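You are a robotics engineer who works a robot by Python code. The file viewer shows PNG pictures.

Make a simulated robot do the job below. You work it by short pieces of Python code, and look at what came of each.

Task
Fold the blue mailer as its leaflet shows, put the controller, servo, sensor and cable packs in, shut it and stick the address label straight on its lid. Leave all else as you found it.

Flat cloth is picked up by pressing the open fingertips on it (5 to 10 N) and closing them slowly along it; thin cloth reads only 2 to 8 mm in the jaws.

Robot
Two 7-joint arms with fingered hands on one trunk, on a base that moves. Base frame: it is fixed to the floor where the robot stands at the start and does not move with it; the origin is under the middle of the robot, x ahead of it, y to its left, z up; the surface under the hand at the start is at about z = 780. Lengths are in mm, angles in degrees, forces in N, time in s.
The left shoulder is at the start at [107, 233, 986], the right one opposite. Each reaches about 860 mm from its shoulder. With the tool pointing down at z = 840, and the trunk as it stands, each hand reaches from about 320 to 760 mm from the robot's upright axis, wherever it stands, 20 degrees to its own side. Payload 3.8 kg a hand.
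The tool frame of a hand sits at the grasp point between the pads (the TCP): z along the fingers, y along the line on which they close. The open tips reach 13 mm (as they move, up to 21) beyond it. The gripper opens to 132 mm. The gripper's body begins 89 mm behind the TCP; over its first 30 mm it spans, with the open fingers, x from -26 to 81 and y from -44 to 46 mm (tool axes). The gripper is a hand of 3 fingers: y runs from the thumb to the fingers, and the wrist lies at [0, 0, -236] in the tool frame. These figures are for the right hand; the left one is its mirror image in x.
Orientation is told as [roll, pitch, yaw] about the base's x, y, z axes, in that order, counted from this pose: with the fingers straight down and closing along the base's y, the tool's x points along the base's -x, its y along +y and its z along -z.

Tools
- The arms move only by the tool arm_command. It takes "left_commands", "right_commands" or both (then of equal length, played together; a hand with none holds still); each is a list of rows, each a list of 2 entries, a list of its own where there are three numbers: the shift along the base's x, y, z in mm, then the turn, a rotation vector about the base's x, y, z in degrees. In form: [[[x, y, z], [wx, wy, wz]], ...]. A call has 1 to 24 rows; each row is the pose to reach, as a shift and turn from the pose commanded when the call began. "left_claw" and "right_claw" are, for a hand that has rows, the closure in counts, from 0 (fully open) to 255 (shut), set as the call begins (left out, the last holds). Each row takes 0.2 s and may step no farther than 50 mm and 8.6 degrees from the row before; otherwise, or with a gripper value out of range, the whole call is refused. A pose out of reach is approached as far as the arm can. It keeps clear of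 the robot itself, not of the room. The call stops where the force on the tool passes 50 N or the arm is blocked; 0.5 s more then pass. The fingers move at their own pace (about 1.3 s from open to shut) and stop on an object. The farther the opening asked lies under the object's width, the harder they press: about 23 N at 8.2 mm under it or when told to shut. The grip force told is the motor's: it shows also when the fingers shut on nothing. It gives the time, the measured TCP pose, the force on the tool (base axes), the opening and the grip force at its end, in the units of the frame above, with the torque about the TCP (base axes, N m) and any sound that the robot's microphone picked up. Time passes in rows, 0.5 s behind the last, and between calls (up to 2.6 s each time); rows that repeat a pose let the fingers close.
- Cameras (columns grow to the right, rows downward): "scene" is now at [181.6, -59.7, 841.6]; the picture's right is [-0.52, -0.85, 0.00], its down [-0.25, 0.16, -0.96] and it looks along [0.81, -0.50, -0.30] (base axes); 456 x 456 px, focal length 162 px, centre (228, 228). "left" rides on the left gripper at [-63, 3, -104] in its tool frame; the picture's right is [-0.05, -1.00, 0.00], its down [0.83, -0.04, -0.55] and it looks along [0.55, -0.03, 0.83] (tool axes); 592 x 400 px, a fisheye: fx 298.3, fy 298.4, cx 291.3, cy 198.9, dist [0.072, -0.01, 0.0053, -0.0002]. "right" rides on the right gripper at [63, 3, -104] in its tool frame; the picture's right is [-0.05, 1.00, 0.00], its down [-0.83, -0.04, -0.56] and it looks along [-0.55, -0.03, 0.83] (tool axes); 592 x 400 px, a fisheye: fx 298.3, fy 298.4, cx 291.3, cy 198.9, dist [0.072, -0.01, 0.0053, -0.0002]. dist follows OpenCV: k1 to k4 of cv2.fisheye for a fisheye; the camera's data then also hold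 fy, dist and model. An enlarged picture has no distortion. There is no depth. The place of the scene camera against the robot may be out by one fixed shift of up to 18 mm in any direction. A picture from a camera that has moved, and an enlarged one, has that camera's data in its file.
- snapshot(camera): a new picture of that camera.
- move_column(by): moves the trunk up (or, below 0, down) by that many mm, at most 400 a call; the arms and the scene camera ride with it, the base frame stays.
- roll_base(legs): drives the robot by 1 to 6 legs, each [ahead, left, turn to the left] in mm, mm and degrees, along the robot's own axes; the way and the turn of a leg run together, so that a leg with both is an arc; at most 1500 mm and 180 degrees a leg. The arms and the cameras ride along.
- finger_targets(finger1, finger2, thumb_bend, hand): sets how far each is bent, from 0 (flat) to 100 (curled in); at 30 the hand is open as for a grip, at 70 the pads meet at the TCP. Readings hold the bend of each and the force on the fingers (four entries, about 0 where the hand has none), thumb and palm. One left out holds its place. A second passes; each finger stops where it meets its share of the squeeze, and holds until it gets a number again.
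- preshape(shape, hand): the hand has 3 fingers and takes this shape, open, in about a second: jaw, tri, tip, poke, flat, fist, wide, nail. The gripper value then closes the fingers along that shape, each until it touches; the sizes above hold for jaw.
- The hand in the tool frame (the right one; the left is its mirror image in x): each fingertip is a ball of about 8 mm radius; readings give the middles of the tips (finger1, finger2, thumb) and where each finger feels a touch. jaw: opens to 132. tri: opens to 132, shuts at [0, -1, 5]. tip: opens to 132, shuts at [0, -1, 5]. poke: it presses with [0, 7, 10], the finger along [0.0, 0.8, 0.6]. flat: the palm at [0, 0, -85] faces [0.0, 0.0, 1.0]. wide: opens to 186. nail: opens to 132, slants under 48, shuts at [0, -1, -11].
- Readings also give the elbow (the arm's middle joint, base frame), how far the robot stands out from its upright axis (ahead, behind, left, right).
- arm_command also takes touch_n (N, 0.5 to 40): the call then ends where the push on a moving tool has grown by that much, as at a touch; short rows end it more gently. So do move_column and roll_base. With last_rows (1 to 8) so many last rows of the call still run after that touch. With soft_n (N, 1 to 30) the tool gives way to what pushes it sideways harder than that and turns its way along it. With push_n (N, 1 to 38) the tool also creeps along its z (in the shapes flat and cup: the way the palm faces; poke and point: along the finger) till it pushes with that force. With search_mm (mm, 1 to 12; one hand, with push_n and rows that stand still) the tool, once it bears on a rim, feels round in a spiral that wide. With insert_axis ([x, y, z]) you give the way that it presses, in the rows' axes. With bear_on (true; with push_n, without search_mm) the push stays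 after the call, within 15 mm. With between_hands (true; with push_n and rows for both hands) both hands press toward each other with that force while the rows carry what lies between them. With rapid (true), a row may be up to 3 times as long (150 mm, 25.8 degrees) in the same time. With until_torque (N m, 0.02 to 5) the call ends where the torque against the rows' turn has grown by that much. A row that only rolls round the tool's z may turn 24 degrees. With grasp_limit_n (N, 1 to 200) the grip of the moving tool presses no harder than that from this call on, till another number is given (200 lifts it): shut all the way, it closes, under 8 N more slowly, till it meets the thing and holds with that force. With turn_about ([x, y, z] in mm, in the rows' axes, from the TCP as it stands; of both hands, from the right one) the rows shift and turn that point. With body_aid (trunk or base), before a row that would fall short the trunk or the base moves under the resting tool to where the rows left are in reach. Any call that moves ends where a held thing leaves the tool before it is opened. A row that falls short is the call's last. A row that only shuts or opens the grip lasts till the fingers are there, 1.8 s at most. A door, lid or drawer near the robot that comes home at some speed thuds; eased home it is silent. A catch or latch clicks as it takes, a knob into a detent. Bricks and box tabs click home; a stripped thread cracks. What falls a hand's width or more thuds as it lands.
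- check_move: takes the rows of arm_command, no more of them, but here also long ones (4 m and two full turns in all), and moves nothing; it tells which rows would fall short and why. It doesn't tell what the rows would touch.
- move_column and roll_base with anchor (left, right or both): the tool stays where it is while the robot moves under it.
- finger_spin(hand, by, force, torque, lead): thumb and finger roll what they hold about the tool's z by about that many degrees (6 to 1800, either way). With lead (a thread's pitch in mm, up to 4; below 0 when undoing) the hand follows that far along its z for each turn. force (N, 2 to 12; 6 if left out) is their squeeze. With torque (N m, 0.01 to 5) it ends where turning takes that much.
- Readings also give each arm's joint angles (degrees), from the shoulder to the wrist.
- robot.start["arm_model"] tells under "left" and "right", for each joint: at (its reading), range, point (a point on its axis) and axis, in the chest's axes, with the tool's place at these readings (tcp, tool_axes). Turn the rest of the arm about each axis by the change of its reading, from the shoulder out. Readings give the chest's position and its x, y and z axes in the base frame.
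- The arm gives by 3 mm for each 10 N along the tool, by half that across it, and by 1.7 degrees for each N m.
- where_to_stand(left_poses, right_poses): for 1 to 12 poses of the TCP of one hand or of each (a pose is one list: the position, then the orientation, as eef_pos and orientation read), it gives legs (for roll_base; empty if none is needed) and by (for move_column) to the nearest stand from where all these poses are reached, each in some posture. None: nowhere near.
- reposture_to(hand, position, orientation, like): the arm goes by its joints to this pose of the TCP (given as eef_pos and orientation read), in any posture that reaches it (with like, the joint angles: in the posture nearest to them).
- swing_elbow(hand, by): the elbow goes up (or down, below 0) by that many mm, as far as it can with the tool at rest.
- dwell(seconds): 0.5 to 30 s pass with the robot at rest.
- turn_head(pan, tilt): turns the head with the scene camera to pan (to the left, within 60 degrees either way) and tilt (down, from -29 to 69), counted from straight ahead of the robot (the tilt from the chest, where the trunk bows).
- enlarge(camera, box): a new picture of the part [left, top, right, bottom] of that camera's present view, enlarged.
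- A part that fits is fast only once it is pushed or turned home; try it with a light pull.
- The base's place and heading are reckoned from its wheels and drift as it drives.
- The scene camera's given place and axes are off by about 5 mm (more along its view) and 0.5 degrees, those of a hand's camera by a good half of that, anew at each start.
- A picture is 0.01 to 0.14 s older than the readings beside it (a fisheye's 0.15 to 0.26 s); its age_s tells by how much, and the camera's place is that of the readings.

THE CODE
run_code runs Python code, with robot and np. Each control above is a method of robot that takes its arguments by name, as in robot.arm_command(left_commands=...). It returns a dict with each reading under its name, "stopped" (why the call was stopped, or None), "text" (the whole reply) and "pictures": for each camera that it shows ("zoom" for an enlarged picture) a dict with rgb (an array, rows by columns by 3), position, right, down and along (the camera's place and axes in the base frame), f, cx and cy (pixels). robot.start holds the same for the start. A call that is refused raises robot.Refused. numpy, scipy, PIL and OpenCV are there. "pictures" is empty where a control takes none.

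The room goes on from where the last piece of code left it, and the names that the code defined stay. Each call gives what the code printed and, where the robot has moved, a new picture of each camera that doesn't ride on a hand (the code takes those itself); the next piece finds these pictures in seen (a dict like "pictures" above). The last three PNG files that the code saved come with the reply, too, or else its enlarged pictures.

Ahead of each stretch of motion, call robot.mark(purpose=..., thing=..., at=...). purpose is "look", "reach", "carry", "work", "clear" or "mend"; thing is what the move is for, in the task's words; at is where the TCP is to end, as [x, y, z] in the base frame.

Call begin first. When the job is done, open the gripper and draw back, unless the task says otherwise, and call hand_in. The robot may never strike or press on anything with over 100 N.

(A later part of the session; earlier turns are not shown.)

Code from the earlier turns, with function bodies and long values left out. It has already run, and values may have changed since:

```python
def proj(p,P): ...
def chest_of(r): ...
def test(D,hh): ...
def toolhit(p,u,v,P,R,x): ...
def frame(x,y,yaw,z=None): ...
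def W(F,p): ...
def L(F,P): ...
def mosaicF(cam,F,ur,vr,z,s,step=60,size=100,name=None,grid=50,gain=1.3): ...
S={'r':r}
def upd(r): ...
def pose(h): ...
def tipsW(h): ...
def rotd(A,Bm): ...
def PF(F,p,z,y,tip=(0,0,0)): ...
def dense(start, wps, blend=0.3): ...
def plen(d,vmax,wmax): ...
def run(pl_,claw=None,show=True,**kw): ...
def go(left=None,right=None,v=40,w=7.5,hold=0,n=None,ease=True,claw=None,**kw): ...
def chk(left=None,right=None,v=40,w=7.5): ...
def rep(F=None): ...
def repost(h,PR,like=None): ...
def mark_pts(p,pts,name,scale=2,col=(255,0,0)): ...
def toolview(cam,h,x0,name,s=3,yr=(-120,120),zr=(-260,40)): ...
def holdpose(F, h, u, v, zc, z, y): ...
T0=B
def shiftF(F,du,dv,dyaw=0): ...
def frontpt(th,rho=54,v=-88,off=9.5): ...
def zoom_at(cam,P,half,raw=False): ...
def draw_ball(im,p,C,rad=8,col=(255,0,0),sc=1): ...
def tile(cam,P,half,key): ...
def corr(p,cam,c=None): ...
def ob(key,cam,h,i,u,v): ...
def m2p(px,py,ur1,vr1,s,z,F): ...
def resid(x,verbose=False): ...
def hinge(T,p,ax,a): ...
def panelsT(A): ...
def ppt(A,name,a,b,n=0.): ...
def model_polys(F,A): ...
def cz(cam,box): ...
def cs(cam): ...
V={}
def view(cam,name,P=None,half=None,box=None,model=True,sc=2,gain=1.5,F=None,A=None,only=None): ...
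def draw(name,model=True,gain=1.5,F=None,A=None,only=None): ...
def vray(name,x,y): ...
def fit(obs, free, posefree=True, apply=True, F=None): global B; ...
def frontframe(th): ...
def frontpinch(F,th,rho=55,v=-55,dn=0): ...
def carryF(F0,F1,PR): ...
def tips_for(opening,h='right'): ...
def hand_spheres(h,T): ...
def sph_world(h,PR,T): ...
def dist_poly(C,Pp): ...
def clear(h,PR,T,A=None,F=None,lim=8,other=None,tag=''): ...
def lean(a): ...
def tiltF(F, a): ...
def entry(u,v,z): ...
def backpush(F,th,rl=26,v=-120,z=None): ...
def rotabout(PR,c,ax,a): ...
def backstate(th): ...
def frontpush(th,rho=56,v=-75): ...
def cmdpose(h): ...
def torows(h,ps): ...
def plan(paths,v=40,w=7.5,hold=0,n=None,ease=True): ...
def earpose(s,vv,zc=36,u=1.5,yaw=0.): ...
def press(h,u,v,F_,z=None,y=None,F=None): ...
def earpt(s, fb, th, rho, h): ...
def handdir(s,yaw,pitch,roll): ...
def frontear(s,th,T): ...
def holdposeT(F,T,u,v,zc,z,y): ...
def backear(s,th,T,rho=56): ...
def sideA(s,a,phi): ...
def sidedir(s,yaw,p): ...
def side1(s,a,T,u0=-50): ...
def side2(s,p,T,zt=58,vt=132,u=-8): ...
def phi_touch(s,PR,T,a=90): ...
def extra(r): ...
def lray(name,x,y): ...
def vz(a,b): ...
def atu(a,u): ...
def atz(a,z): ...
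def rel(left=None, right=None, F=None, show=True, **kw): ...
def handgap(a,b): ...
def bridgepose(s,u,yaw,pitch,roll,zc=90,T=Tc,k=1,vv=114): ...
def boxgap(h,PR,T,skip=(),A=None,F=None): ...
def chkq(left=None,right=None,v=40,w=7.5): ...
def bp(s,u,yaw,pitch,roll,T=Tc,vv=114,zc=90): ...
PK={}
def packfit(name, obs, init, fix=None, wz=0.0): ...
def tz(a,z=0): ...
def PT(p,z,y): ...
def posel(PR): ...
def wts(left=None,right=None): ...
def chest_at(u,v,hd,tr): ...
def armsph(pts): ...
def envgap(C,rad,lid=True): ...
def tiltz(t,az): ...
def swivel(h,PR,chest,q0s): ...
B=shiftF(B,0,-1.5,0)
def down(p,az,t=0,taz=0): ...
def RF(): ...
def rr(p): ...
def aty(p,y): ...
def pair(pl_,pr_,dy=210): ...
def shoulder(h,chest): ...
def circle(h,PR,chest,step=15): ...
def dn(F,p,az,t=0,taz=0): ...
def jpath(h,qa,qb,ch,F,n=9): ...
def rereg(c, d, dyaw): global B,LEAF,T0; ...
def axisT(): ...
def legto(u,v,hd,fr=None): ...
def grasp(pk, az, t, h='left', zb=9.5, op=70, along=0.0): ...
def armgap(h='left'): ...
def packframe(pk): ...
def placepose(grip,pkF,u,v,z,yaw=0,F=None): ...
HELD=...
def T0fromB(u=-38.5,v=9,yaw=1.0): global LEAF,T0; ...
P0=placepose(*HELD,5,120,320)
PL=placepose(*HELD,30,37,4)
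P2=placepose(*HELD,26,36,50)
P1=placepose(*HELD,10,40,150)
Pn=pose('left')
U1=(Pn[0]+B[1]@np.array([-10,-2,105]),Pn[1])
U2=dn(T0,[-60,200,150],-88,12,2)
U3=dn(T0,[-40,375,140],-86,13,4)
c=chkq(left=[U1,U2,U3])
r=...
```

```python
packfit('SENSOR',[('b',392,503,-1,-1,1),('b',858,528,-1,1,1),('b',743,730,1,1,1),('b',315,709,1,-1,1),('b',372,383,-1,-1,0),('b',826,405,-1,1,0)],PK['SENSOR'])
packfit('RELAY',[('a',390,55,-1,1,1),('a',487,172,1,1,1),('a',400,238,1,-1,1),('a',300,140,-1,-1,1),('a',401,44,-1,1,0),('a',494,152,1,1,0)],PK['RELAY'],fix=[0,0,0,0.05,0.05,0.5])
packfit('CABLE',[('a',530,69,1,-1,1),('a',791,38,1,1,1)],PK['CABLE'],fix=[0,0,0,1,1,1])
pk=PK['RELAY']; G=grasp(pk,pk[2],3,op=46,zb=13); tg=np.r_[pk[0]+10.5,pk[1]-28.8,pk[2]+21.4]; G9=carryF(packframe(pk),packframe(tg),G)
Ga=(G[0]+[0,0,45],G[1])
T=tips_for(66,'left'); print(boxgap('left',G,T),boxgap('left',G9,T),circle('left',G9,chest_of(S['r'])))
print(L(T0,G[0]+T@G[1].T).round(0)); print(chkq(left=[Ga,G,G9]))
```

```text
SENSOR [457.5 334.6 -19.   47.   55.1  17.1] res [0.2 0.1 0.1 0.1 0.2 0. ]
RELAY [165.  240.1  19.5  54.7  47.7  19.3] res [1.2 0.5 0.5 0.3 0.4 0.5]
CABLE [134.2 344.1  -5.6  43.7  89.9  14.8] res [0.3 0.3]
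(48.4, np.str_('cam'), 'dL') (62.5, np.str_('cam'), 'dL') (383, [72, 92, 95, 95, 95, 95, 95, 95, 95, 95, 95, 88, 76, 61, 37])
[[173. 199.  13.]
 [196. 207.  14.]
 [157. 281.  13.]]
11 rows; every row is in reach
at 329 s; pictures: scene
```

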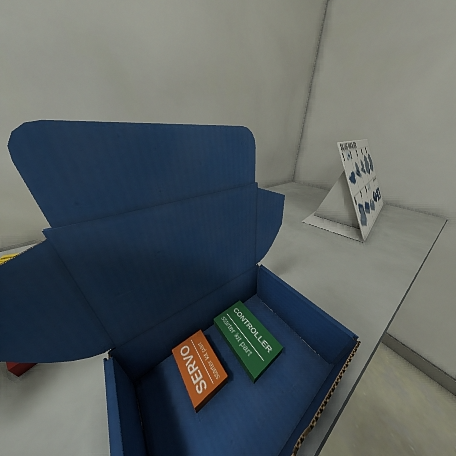

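```python
robot.mark(purpose='mend',thing='relay pack (nudged earlier)',at=G9[0].round(0).tolist())
r=go(left=[Ga,G],v=32,claw={'left':127},show=False); rep(T0)
if not r['stopped'] and np.linalg.norm(pose('left')[0]-G[0])<6:
    r=rel(left=[([0,0,0],[0,0,0])]*2,F=T0,left_claw=205,grasp_limit_n=10,show=False); print(r['left_opening'],r['left_finger forces'])
    Pn=pose('left'); G9=carryF(packframe(pk),packframe(tg),Pn)
    r=go(left=[(Pn[0]+[0,0,3],Pn[1]),(G9[0]+[0,0,3],G9[1]),G9],v=15,w=6,show=False); rep(T0)
    view('left','a',model=False,gain=1.1)
```

```text
t 332.1 stopped: None
 left tcp [169.2 241.3  22.8] z [0.06, -0.0, -1.0] y [0.33, -0.94, 0.02] F [ 0.8  0.3 -0.5] open 65.8 ff [0.0, 0.0, 0.0, 0.1, 0.0, 0.1]
      tips [[172.0, 198.4, 18.0], [195.1, 206.6, 19.9], [155.1, 281.4, 18.2]] q [80, 76, -104, 122, 70, -56, 34]
 right tcp [-446.4  -77.6 -241. ] z [0.04, 0.15, -0.99] y [-0.95, 0.31, 0.01] F [ 1.  -0.4 -0.1] open 29.8 ff [0.0, 0.0, 0.0, 0.0, 0.0, 0.0]
      tips [[-471.1, -81.8, -247.3], [-464.6, -58.6, -244.0], [-423.8, -83.3, -244.7]] q [-35, 28, -12, 103, -150, 59, -15]
44.8 [4.3, 4.5, 0.0, 0.0, 8.7, 0.0]
t 334.6 stopped: None
 left tcp [179.9 213.5  23.4] z [0.05, 0.02, -1.0] y [0.65, -0.76, 0.02] F [-0.8 -1.   0.1] open 44.8 ff [4.2, 4.4, 0.1, 0.0, 8.8, 0.0]
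      tips [[190.8, 183.1, 18.4], [208.9, 199.2, 19.8], [161.1, 236.3, 18.6]] q [80, 72, -100, 117, 74, -60, 54]
 right tcp [-446.3  -77.7 -241. ] z [0.04, 0.15, -0.99] y [-0.95, 0.31, 0.01] F [-1.  -0.2  0. ] open 29.8 ff [0.0, 0.0, 0.0, 0.1, 0.0, 0.1]
      tips [[-471.0, -81.8, -247.3], [-464.5, -58.6, -244.0], [-423.7, -83.3, -244.7]] q [-35, 28, -12, 103, -150, 59, -15]
at 335 s; pictures: scene, a.png
```

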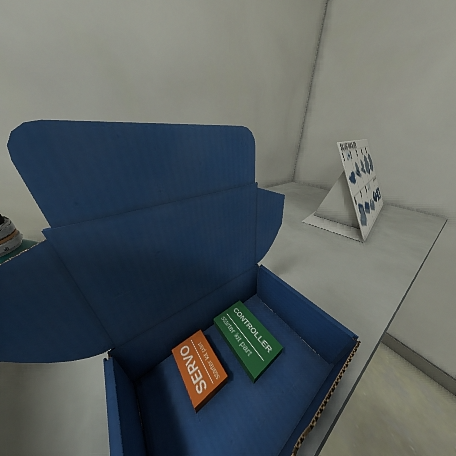

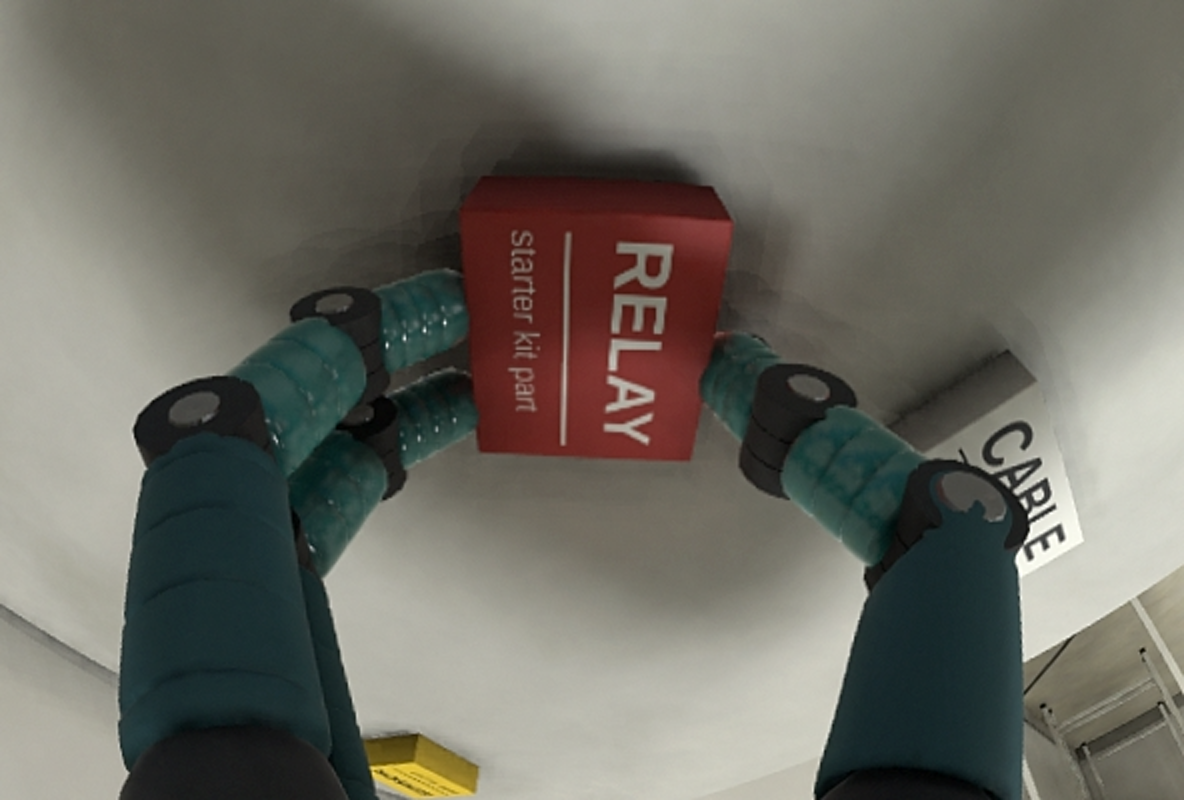

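```python
r=rel(left=[([0,0,-1.5],[0,0,0])]*2,F=T0,left_claw=103,show=False); print(r['left_opening'])
pk=PK['SENSOR']; G=grasp(pk,pk[2],11,along=-4,op=54,zb=11); Pn=pose('left')
G1=(Pn[0]+[0,0,45],Pn[1]); G2=(G[0]+T0[1]@np.array([-15,3,60]),G[1])
print(circle('left',G,chest_of(S['r'])),envgap(*sph_world('left',G,tips_for(78,'left'))[1:])); c=chkq(left=[G1,G2,G]); print(c[:200])
if 'every row' in c and r['left_opening']>52:
    robot.mark(purpose='reach',thing='sensor pack',at=G[0].round(0).tolist())
    r=go(left=[G1,G2],show=False); rep(T0)
    view('left','a',model=False,gain=1.1)
```

```text
58.4
(577, [100, 100, 100, 100, 100, 100, 100, 100, 100, 100, 100, 100, 100, 100, 100]) (72, 'bwall')
12 rows; every row is in reach
t 338.4 stopped: None
 left tcp [441.3 335.9  76.4] z [0.17, -0.09, -0.98] y [-0.32, -0.95, 0.03] F [ 0.8 -0.3 -0.5] open 77.4 ff [0.1, 0.1, 0.0, 0.1, 0.0, 0.1]
      tips [[415.2, 294.4, 70.7], [438.1, 286.9, 75.1], [457.4, 380.5, 71.7]] q [76, 80, -93, 71, 104, -53, -69]
 right tcp [-446.3  -77.8 -241. ] z [0.04, 0.15, -0.99] y [-0.95, 0.31, 0.01] F [ 0.1 -0.2 -0.9] open 29.8 ff [0.0, 0.1, 0.1, 0.0, 0.1, 0.0]
      tips [[-471.0, -81.9, -247.3], [-464.5, -58.7, -244.0], [-423.7, -83.4, -244.7]] q [-35, 28, -12, 104, -150, 59, -14]
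at 338 s; pictures: scene, a.png
```

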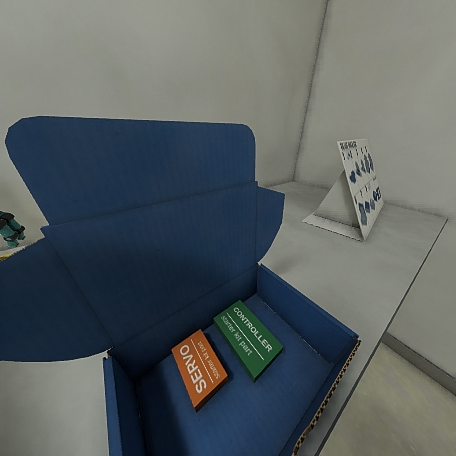

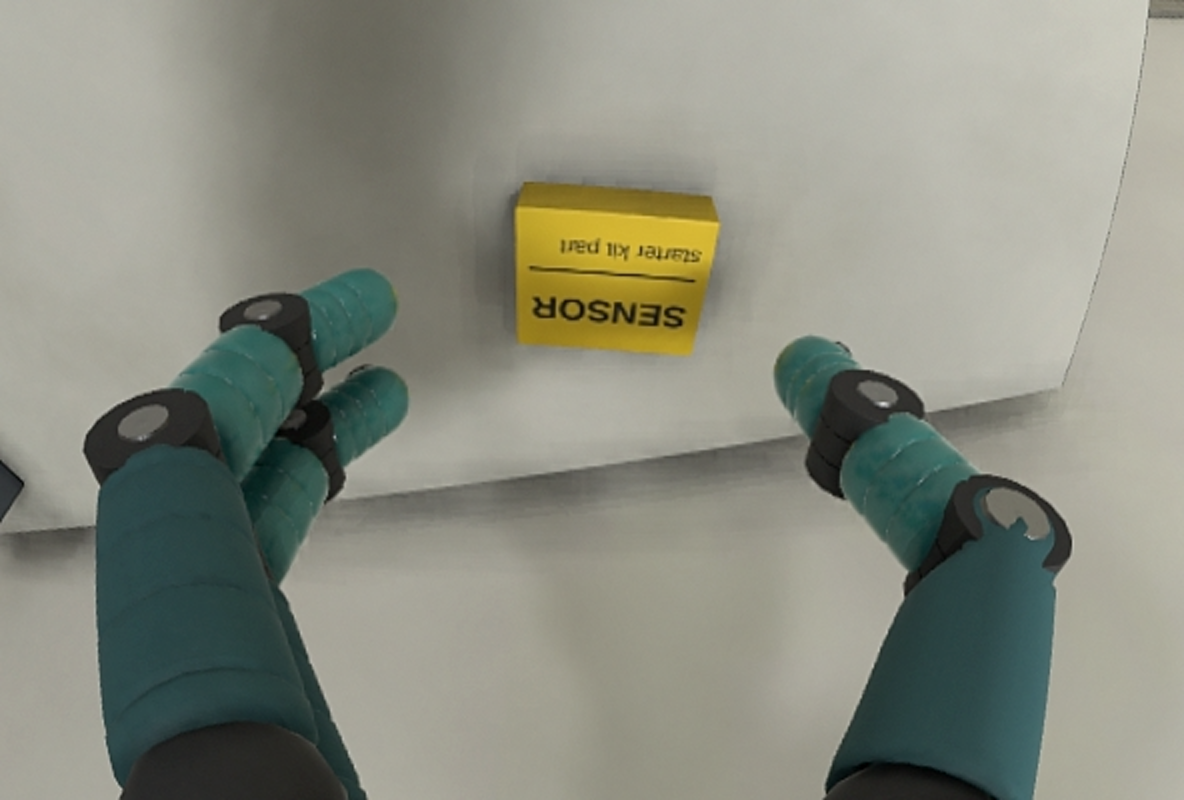

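```python
packfit('SENSOR',[('a',515,206,-1,-1,1),('a',719,221,-1,1,1),('a',692,355,1,1,1),('a',518,343,1,-1,1),('a',524,182,-1,-1,0),('a',712,198,-1,1,0)],PK['SENSOR'],fix=[0,0,0,0.1,0.1,0.3])
pk=PK['SENSOR']; G=grasp(pk,pk[2],11,along=-5,op=54,zb=11)
r=go(left=[G],v=25,show=False); rep(T0)
tp=L(T0,tipsW('left')); dz=float(np.clip(11-min(tp[0,2],tp[2,2]),-4,2))
if tp[:,2].min()<17 and not r['stopped']:
    robot.mark(purpose='carry',thing='sensor pack',at=W(B,[30,37,40]).round(0).tolist())
    r=rel(left=[([0,0,dz],[0,0,0])]*3,F=T0,left_claw=200,grasp_limit_n=15,show=False); rep(T0)
    GRIP=pose('left'); HELD=(GRIP,packframe(pk))
view('left','a',model=False,gain=1.1)
```

```text
SENSOR [459.6 334.  -19.2  48.   55.9  16.2] res [0.2 0.3 0.3 0.1 0.3 0.4]
t 339.7 stopped: None
 left tcp [461.  334.   16.3] z [0.16, -0.09, -0.98] y [-0.32, -0.95, 0.03] F [ 0.6 -0.5 -0.9] open 77.4 ff [0.0, 0.0, 0.0, 0.0, 0.0, 0.1]
      tips [[434.9, 292.6, 10.6], [457.9, 285.1, 14.9], [476.9, 378.7, 11.6]] q [70, 70, -93, 56, 109, -50, -77]
 right tcp [-446.3  -77.7 -241. ] z [0.04, 0.15, -0.99] y [-0.95, 0.31, 0.01] F [-0.8 -0.2  1. ] open 29.8 ff [0.0, 0.0, 0.0, 0.1, 0.0, 0.0]
      tips [[-471.0, -81.8, -247.3], [-464.5, -58.6, -244.0], [-423.7, -83.3, -244.7]] q [-35, 28, -12, 103, -150, 59, -15]
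t 341.6 stopped: None
 left tcp [461.  334.3  16.7] z [0.17, -0.09, -0.98] y [-0.32, -0.95, 0.03] F [-0.3  0.7  1.5] open 50.5 ff [7.3, 7.2, 0.0, 0.1, 14.4, 0.1]
      tips [[440.0, 305.5, 10.5], [462.5, 299.1, 14.7], [473.2, 366.3, 11.4]] q [70, 70, -93, 56, 109, -50, -77]
 right tcp [-446.3  -77.8 -241. ] z [0.04, 0.15, -0.99] y [-0.95, 0.31, 0.01] F [ 0.5 -0.2  0. ] open 29.8 ff [0.0, 0.0, 0.0, 0.1, 0.0, 0.0]
      tips [[-471.0, -81.9, -247.3], [-464.5, -58.7, -244.0], [-423.7, -83.4, -244.7]] q [-35, 28, -12, 103, -150, 59, -15]
at 342 s; pictures: scene, a.png
```

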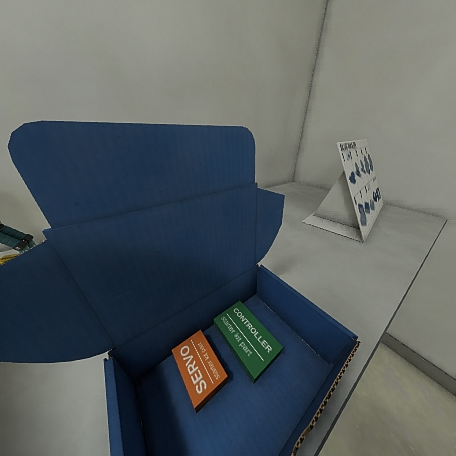

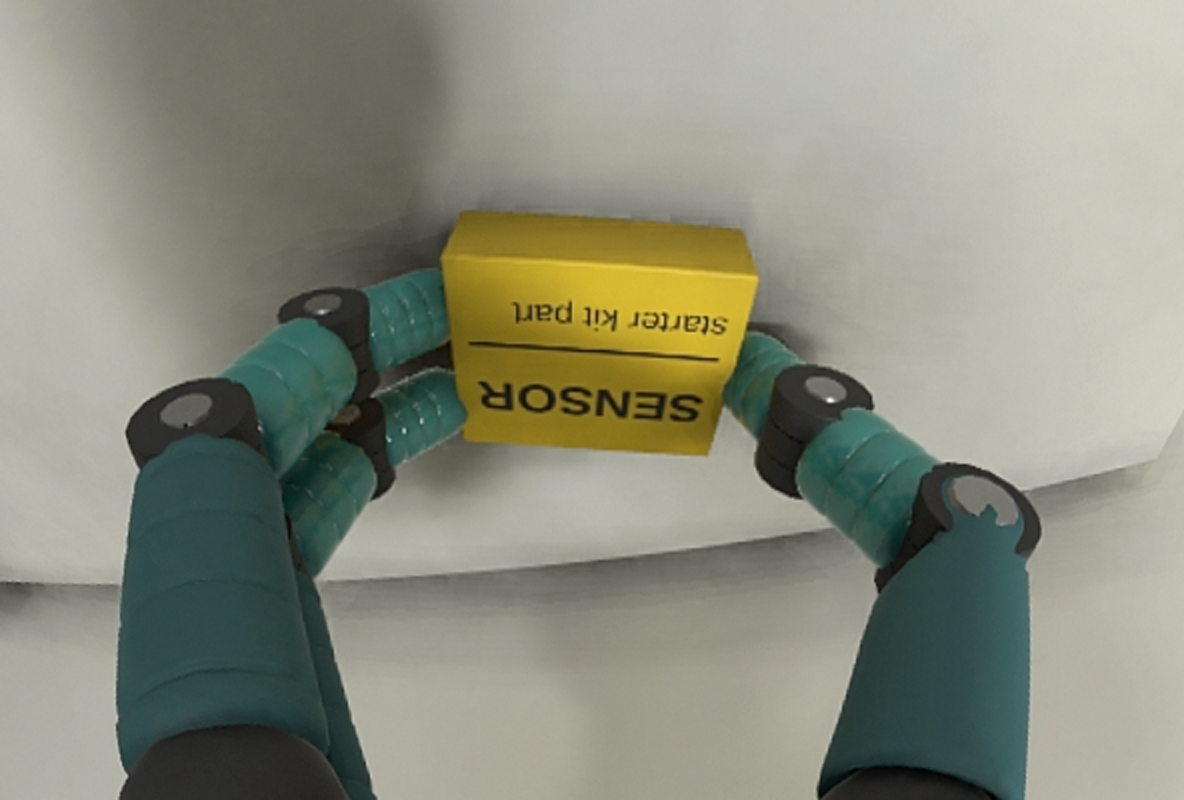

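```python
C1=(G[0]+T0[1]@np.array([-10,3,70]),G[1]); C2=(W(T0,[190,320,140]),G[1])
r=go(left=[C1,C2],show=False); rep(T0)
if not r['stopped'] and r['left_finger_force']>8:
    r=upd(robot.roll_base(legs=[legto(-445,70,-10)])); print(r['stopped'],r['t'],axisT()); rep(T0); armgap()
    view('scene','c',P=[0,0,60],half=170,model=True,gain=1.5)
```

```text
t 344.5 stopped: None
 left tcp [190.4 319.  140.5] z [0.16, -0.1, -0.98] y [-0.33, -0.94, 0.04] F [ 0.6  0.1 -0.5] open 50.5 ff [7.2, 7.1, 0.0, 0.0, 14.3, 0.1]
      tips [[169.2, 290.2, 134.6], [191.6, 283.7, 138.8], [202.8, 350.8, 134.9]] q [81, 106, -93, 136, 78, -58, -22]
 right tcp [-446.3  -77.7 -241. ] z [0.04, 0.15, -0.99] y [-0.95, 0.31, 0.01] F [-0.2 -0.5  0.2] open 29.8 ff [0.0, 0.0, 0.0, 0.0, 0.0, 0.0]
      tips [[-471.0, -81.8, -247.3], [-464.5, -58.6, -244.0], [-423.7, -83.3, -244.7]] q [-35, 28, -12, 103, -150, 59, -15]
None 347.1 [-444.    70.2  -10.8]
t 347.1 stopped: None
 left tcp [-62.6 377.9 140.4] z [0.19, -0.02, -0.98] y [0.09, -1.0, 0.04] F [-0.  -0.1 -0.4] open 50.5 ff [7.3, 7.2, 0.0, 0.0, 14.3, 0.1]
      tips [[-70.1, 343.0, 134.4], [-47.0, 346.3, 138.6], [-64.4, 412.1, 134.9]] q [81, 106, -93, 136, 78, -58, -22]
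 right tcp [-480.1 -246.9 -240.8] z [-0.03, 0.16, -0.99] y [-0.99, -0.11, 0.01] F [0.6 0.2 0.1] open 29.8 ff [0.0, 0.0, 0.0, 0.1, 0.1, 0.0]
      tips [[-500.8, -260.8, -247.2], [-504.5, -237.0, -243.8], [-457.1, -242.6, -244.5]] q [-35, 28, -12, 103, -150, 59, -15]
elbow [-275.  596.  502.] swivel 66 gap (266, 'lid') trunk [-484.0, -2.0]
at 347 s; pictures: scene, c.png
```

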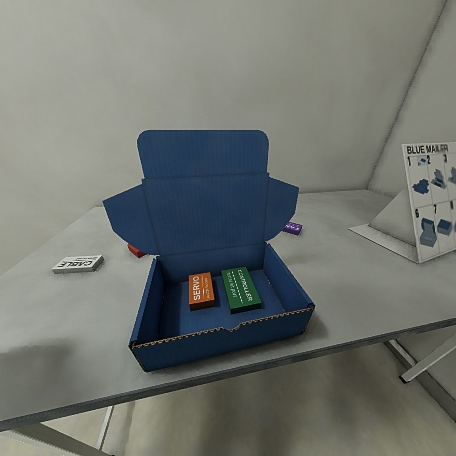

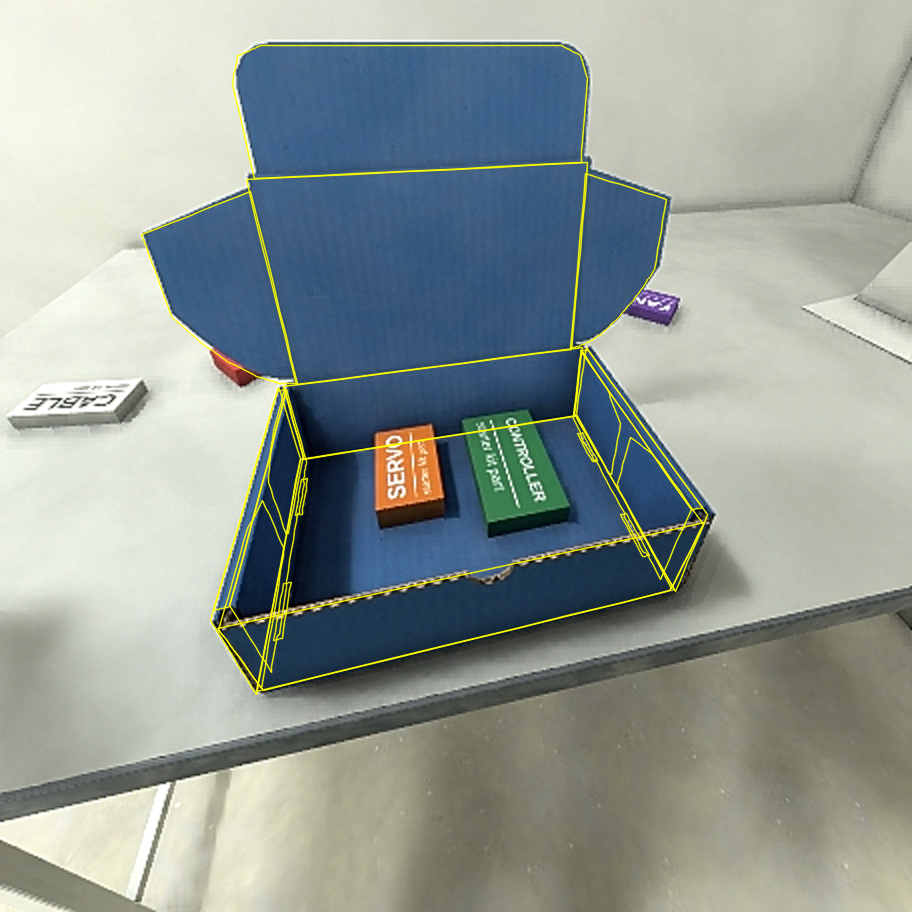

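```python
rep(); print(axisT()); print(S['r']['text'])
p=view('scene','s0',model=False,sc=2)
p=view('scene','s1',P=[0,0,100],half=110,model=True)
p=view('left','l0',model=False)
```

```text
t 347.1 stopped: None
 left tcp [-17.6 369.3 140.4] z [0.18, -0.03, -0.98] y [0.07, -1.0, 0.04] F [-0.  -0.1 -0.4] open 50.5 ff [7.3, 7.2, 0.0, 0.0, 14.3, 0.1]
      tips [[-25.8, 334.5, 134.4], [-2.6, 337.4, 138.6], [-18.8, 403.5, 134.9]] q [81, 106, -93, 136, 78, -58, -22]
 right tcp [-446.  -248.1 -240.8] z [-0.02, 0.16, -0.99] y [-1.0, -0.09, 0.01] F [0.6 0.2 0.1] open 29.8 ff [0.0, 0.0, 0.0, 0.1, 0.1, 0.0]
      tips [[-466.9, -261.7, -247.2], [-470.2, -237.8, -243.8], [-422.9, -244.3, -244.5]] q [-35, 28, -12, 103, -150, 59, -15]
[-444.    70.2  -10.8]
t: 347.1
left_eef_pos: [264.5, 175.7, 920.4]
left_orientation: [2.4, 10.5, -164.2]
left_wrist_force: [0.0, -0.1, -0.4]
left_moment: [0.01, 0.0, 0.02]
left_opening: 50.5
left_finger_force: 14.9
left_shape: jaw
left_bend: [55.0, 55.0, 54.0]
left_finger forces: [7.3, 7.2, 0.0, 0.0, 14.3, 0.1]
left_fingertips: [[-11.8, 33.8, 5.3], [11.9, 32.8, 5.4], [0.5, -34.4, 4.3]]
left_touch: [[-11.2, 26.9, 5.5], [11.9, 27.7, 5.0], [-0.3, -27.9, 3.7]]
left_joint angles: [80.8, 105.9, -93.2, 136.4, 78.3, -58.0, -22.0]
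left_elbow: [17.1, 353.3, 1279.7]
right_eef_pos: [-35.1, -513.4, 539.2]
right_orientation: [0.5, -9.3, 106.5]
right_wrist_force: [0.6, 0.3, 0.1]
right_moment: [-0.04, -0.02, -0.01]
right_opening: 29.8
right_finger_force: 0.0
right_shape: wide
right_bend: [61.0, 61.0, 61.0]
right_finger forces: [0.0, 0.0, 0.0, 0.1, 0.1, 0.0]
right_fingertips: [[12.5, 22.1, 4.6], [-11.8, 23.2, 5.2], [-1.1, -23.3, 3.7]]
right_joint angles: [-34.8, 28.4, -12.2, 102.9, -149.6, 59.3, -14.6]
right_elbow: [-253.2, -568.5, 956.4]
trunk travel left (down, up): [-484.0, -2.0]
robot x, y, heading: [-56.1, -195.0, -0.5]
stands out: [349.0, 280.0, 624.0, 443.0]
chest position: [-75.6, -194.1, 1186.1]
chest axes: [[0.9939, -0.0103, -0.1093], [0.0104, 0.9999, 0.0004], [0.1093, -0.0015, 0.994]]
head pan, tilt: [0.1, 29.9]
at 347 s; pictures: s0.png, s1.png, l0.png
```

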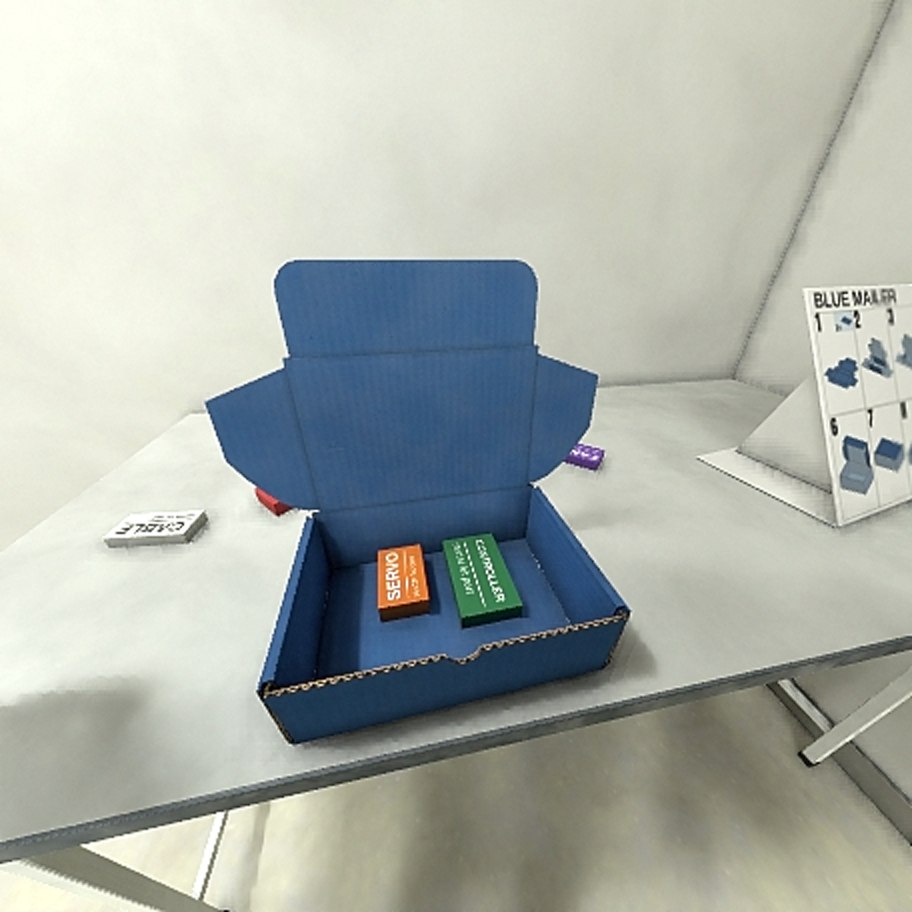

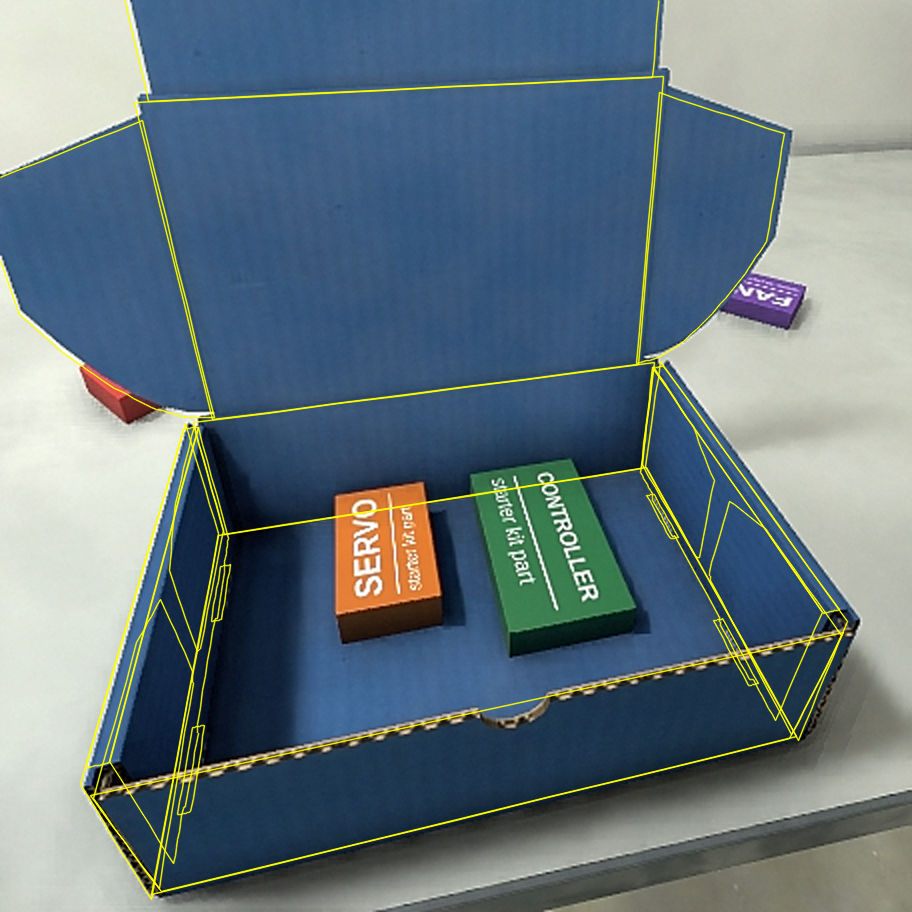

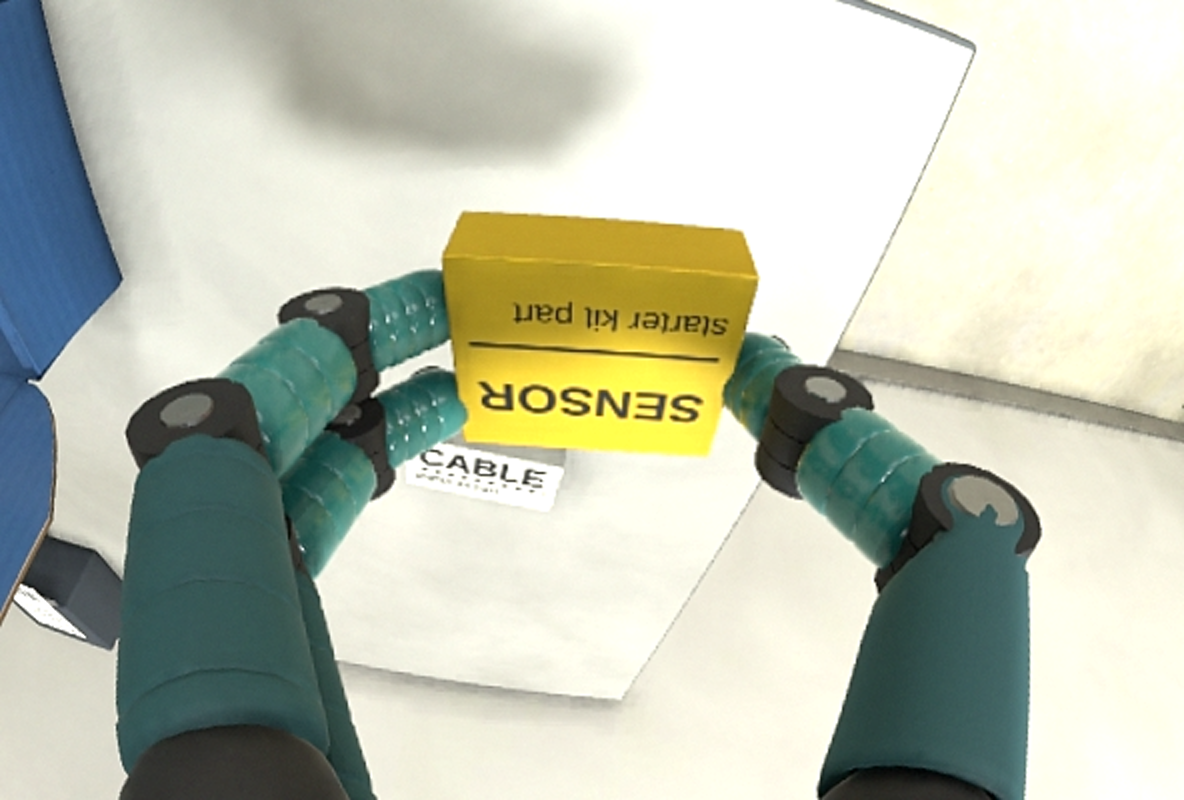

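```python
p=V['s1'][0]
for xy in [(335,496),(424,483),(442,596),(337,615)]: print('servo',atz(('s1',)+xy,24.5).round(1))
for xy in [(470,473),(570,460),(636,608),(509,631)]: print('ctrl',atz(('s1',)+xy,20).round(1))
# pack pose in hand
P,R=pose('left'); pkF=carryF(HELD[0],(P,R),HELD[1]); print('pack now',L(B,pkF[0]),rotd(B[1],pkF[1]))
pl=V['l0'][0]
for sa in(-1,1):
  for sb in (-1,1):
    print(sa,sb,((proj(pl,W(pkF,[sa*24,sb*27,16])[None])+.5)*2-.5).round(),((proj(pl,W(pkF,[sa*24,sb*27,0])[None])+.5)*2-.5).round())
T=np.array(S['r']['left_fingertips'])
for u,v,z in [(28,37,25),(-30,37,3)]:
    tg=placepose(*HELD,u,v,z); print(L(B,tg[0]),boxgap('left',tg,T),boxgap('left',tg,tips_for(68,'left')))
    up=placepose(*HELD,u-25,v,110); print(boxgap('left',up,T))
    chk(left=[placepose(*HELD,-15,150,125),up,tg])
```

```text
servo [69.3 57.4 24.5]
servo [68.8 10.9 24.5]
servo [-1.  10.8 24.5]
servo [-0.8 56.6 24.5]
ctrl [ 75.5 -15.   20. ]
ctrl [ 73.8 -72.   20. ]
ctrl [-21.6 -73.1  20. ]
ctrl [-20.7 -15.4  20. ]
pack now [-18.9 368.3 123.7] [-0.4  0.1  3.6]
-1 -1 [[441. 255.]] [[460. 213.]]
-1 1 [[753. 278.]] [[738. 233.]]
1 -1 [[463. 441.]] [[475. 392.]]
1 1 [[701. 457.]] [[695. 407.]]
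[29.2 37.8 41.7] (9.5, np.str_('thJ2'), 'bL') (7.6, np.str_('thJ2'), 'bL')
(51.4, np.str_('thtip'), 'bL')
12 rows; every row is in reach
left fingertips at the last pose, as now bent (base frame): [[371.0, -175.0, 818.0], [394.0, -170.0, 822.0], [369.0, -107.0, 818.0]]
[-28.8  37.8  19.7] (2.5, np.str_('f1tip'), 'base') (2.8, np.str_('thtip'), 'base')
(38.2, np.str_('f1tip'), 'front')
13 rows; every row is in reach
left fingertips at the last pose, as now bent (base frame): [[314.0, -186.0, 796.0], [337.0, -181.0, 800.0], [312.0, -118.0, 796.0]]
at 347 s; pictures: scene
```

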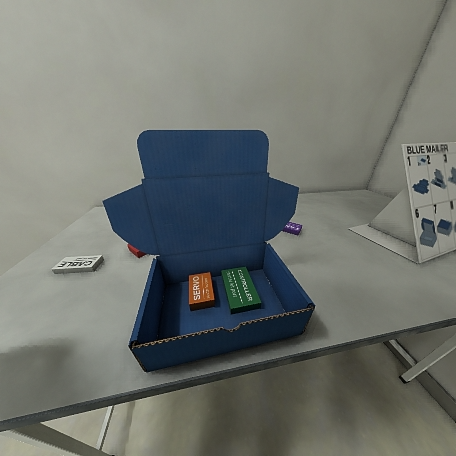

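```python
tg=placepose(*HELD,-31,34,3.0); 
for k in (0,20,40,60,80): print(k,boxgap('left',placepose(*HELD,-31,34,3.0+k),T,skip=('f1tip','f2tip','thtip','f1d','f2d','thd')),end=' ')
robot.mark(purpose='carry',thing='sensor pack',at=tg[0].round().tolist())
go(left=[placepose(*HELD,-24,150,122),placepose(*HELD,-29,55,112),placepose(*HELD,-31,34,80),placepose(*HELD,-31,34,30)],v=42)
p=view('scene','s1',P=[0,0,60],half=90,model=False)
p=view('left','l0',model=False)
```

```text
0 (11.3, np.str_('thJ2'), 'iL') 20 (11.9, np.str_('thJ2'), 'iL') 40 (21.0, np.str_('thm'), 'bL') 60 (27.6, np.str_('thJ3'), 'bL') 80 (39.8, np.str_('thJ3'), 'iL') t 350.4 stopped: None
 left tcp [-30.6  33.7  50. ] z [0.2, -0.04, -0.98] y [0.01, -1.0, 0.04] F [0.5 0.2 0. ] open 50.5 ff [7.2, 7.1, 0.0, 0.0, 14.3, 0.0]
      tips [[-40.8, -0.5, 43.9], [-17.5, 0.9, 48.5], [-29.6, 67.9, 44.4]] q [85, 37, -92, 115, 64, -74, 23]
 right tcp [-446.1 -248.  -240.8] z [-0.02, 0.16, -0.99] y [-1.0, -0.09, 0.01] F [ 0.2 -0.5 -0.6] open 29.8 ff [0.0, 0.0, 0.1, 0.0, 0.1, 0.0]
      tips [[-467.1, -261.6, -247.2], [-470.4, -237.7, -243.8], [-423.1, -244.1, -244.5]] q [-35, 28, -12, 103, -150, 59, -15]
at 350 s; pictures: scene, s1.png, l0.png
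```

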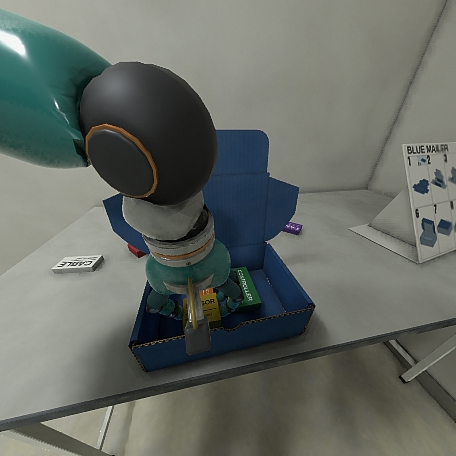

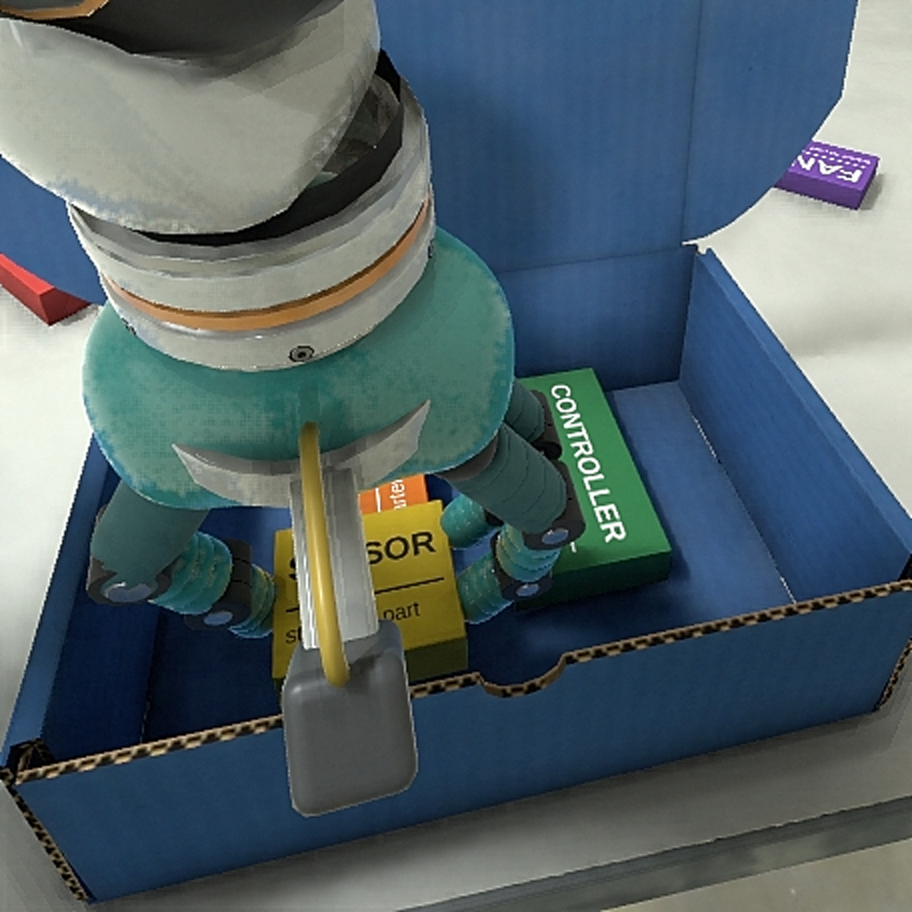

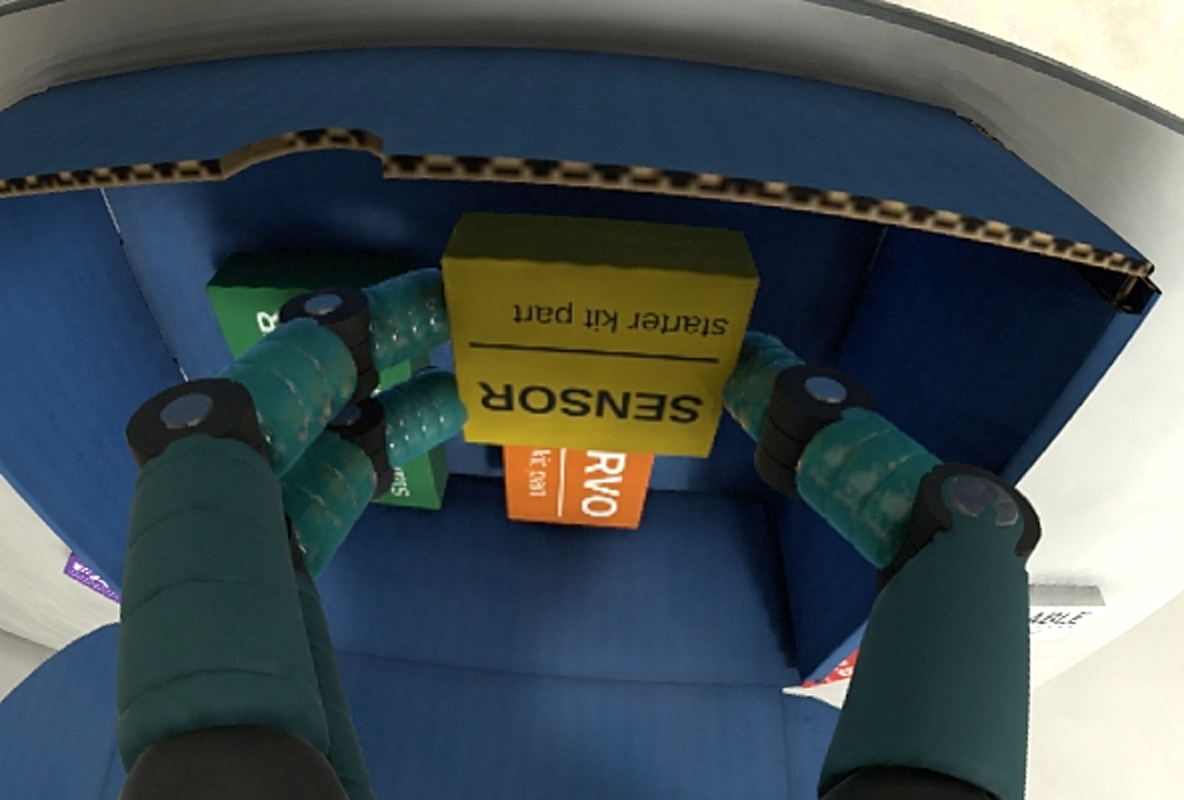

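```python
r=go(left=[placepose(*HELD,-31.5,37,15),placepose(*HELD,-31.5,37,0.5)],v=8,touch_n=2.5); extra(r)
P,R=pose('left'); print('pack',L(B,carryF(HELD[0],(P,R),HELD[1])[0]))
```

```text
t 352.4 stopped: stopped in row 6 (left hand): the force on the tool changed by as much as was asked; the commanded pose now lies on the row's line, as far along as the tool got
 left tcp [-28.8  39.3  23.4] z [0.19, -0.03, -0.98] y [0.01, -1.0, 0.03] F [ 0.7 -0.  -0.5] open 51.2 ff [7.5, 7.7, 0.0, 0.1, 15.2, 0.1]
      tips [[-39.0, 7.0, 17.5], [-15.8, 6.6, 21.3], [-28.8, 73.9, 18.9]] q [83, 36, -94, 112, 62, -72, 22]
 right tcp [-446.1 -248.  -240.8] z [-0.02, 0.16, -0.99] y [-1.0, -0.09, 0.01] F [ 0.8 -0.3 -0.5] open 29.8 ff [0.1, 0.0, 0.0, 0.1, 0.0, 0.0]
      tips [[-467.1, -261.6, -247.2], [-470.4, -237.7, -243.8], [-423.1, -244.1, -244.5]] q [-35, 28, -12, 103, -150, 59, -15]
["left joints allow a turn about the tool's z of: [230.0, -190.0]", "stopped in row 6 (left hand): the force on the tool changed by as much as was asked; the commanded pose now lies on the row's line, as far along as the tool got"]
pack [-30.   38.6   6.7]
at 352 s; pictures: scene
```

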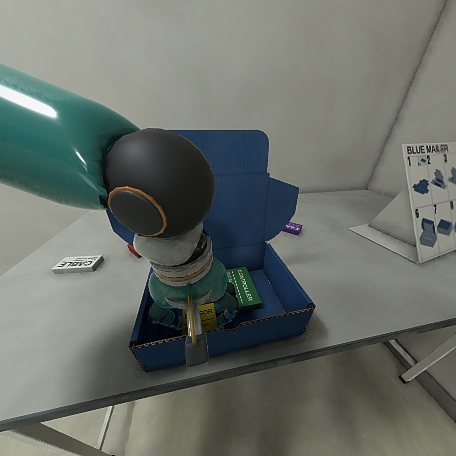

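```python
r=rel(left=[([-0.5,-0.5,-2],[0,0,0]),([-1,-1,-3.2],[0,0,0])])
P,R=pose('left'); print('pack',L(B,carryF(HELD[0],(P,R),HELD[1])[0]))
p=view('left','l0',model=False)
```

```text
t 353.9 stopped: None
 left tcp [-30.5  38.7  21.8] z [0.19, -0.03, -0.98] y [0.01, -1.0, 0.03] F [ 0.5  0.2 -0.5] open 51.2 ff [7.5, 7.6, 0.1, 0.0, 15.1, 0.0]
      tips [[-40.6, 6.4, 15.9], [-17.4, 6.0, 19.7], [-30.4, 73.3, 17.3]] q [82, 36, -94, 112, 62, -72, 23]
 right tcp [-445.9 -248.  -240.7] z [-0.02, 0.16, -0.99] y [-1.0, -0.09, 0.01] F [ 0.3  0.3 -0.1] open 29.8 ff [0.0, 0.1, 0.0, 0.0, 0.0, 0.1]
      tips [[-466.9, -261.6, -247.1], [-470.2, -237.7, -243.7], [-422.9, -244.2, -244.4]] q [-35, 28, -12, 103, -150, 59, -15]
["left joints allow a turn about the tool's z of: [230.0, -190.0]"]
pack [-31.7  38.    5.1]
at 354 s; pictures: scene, l0.png
```

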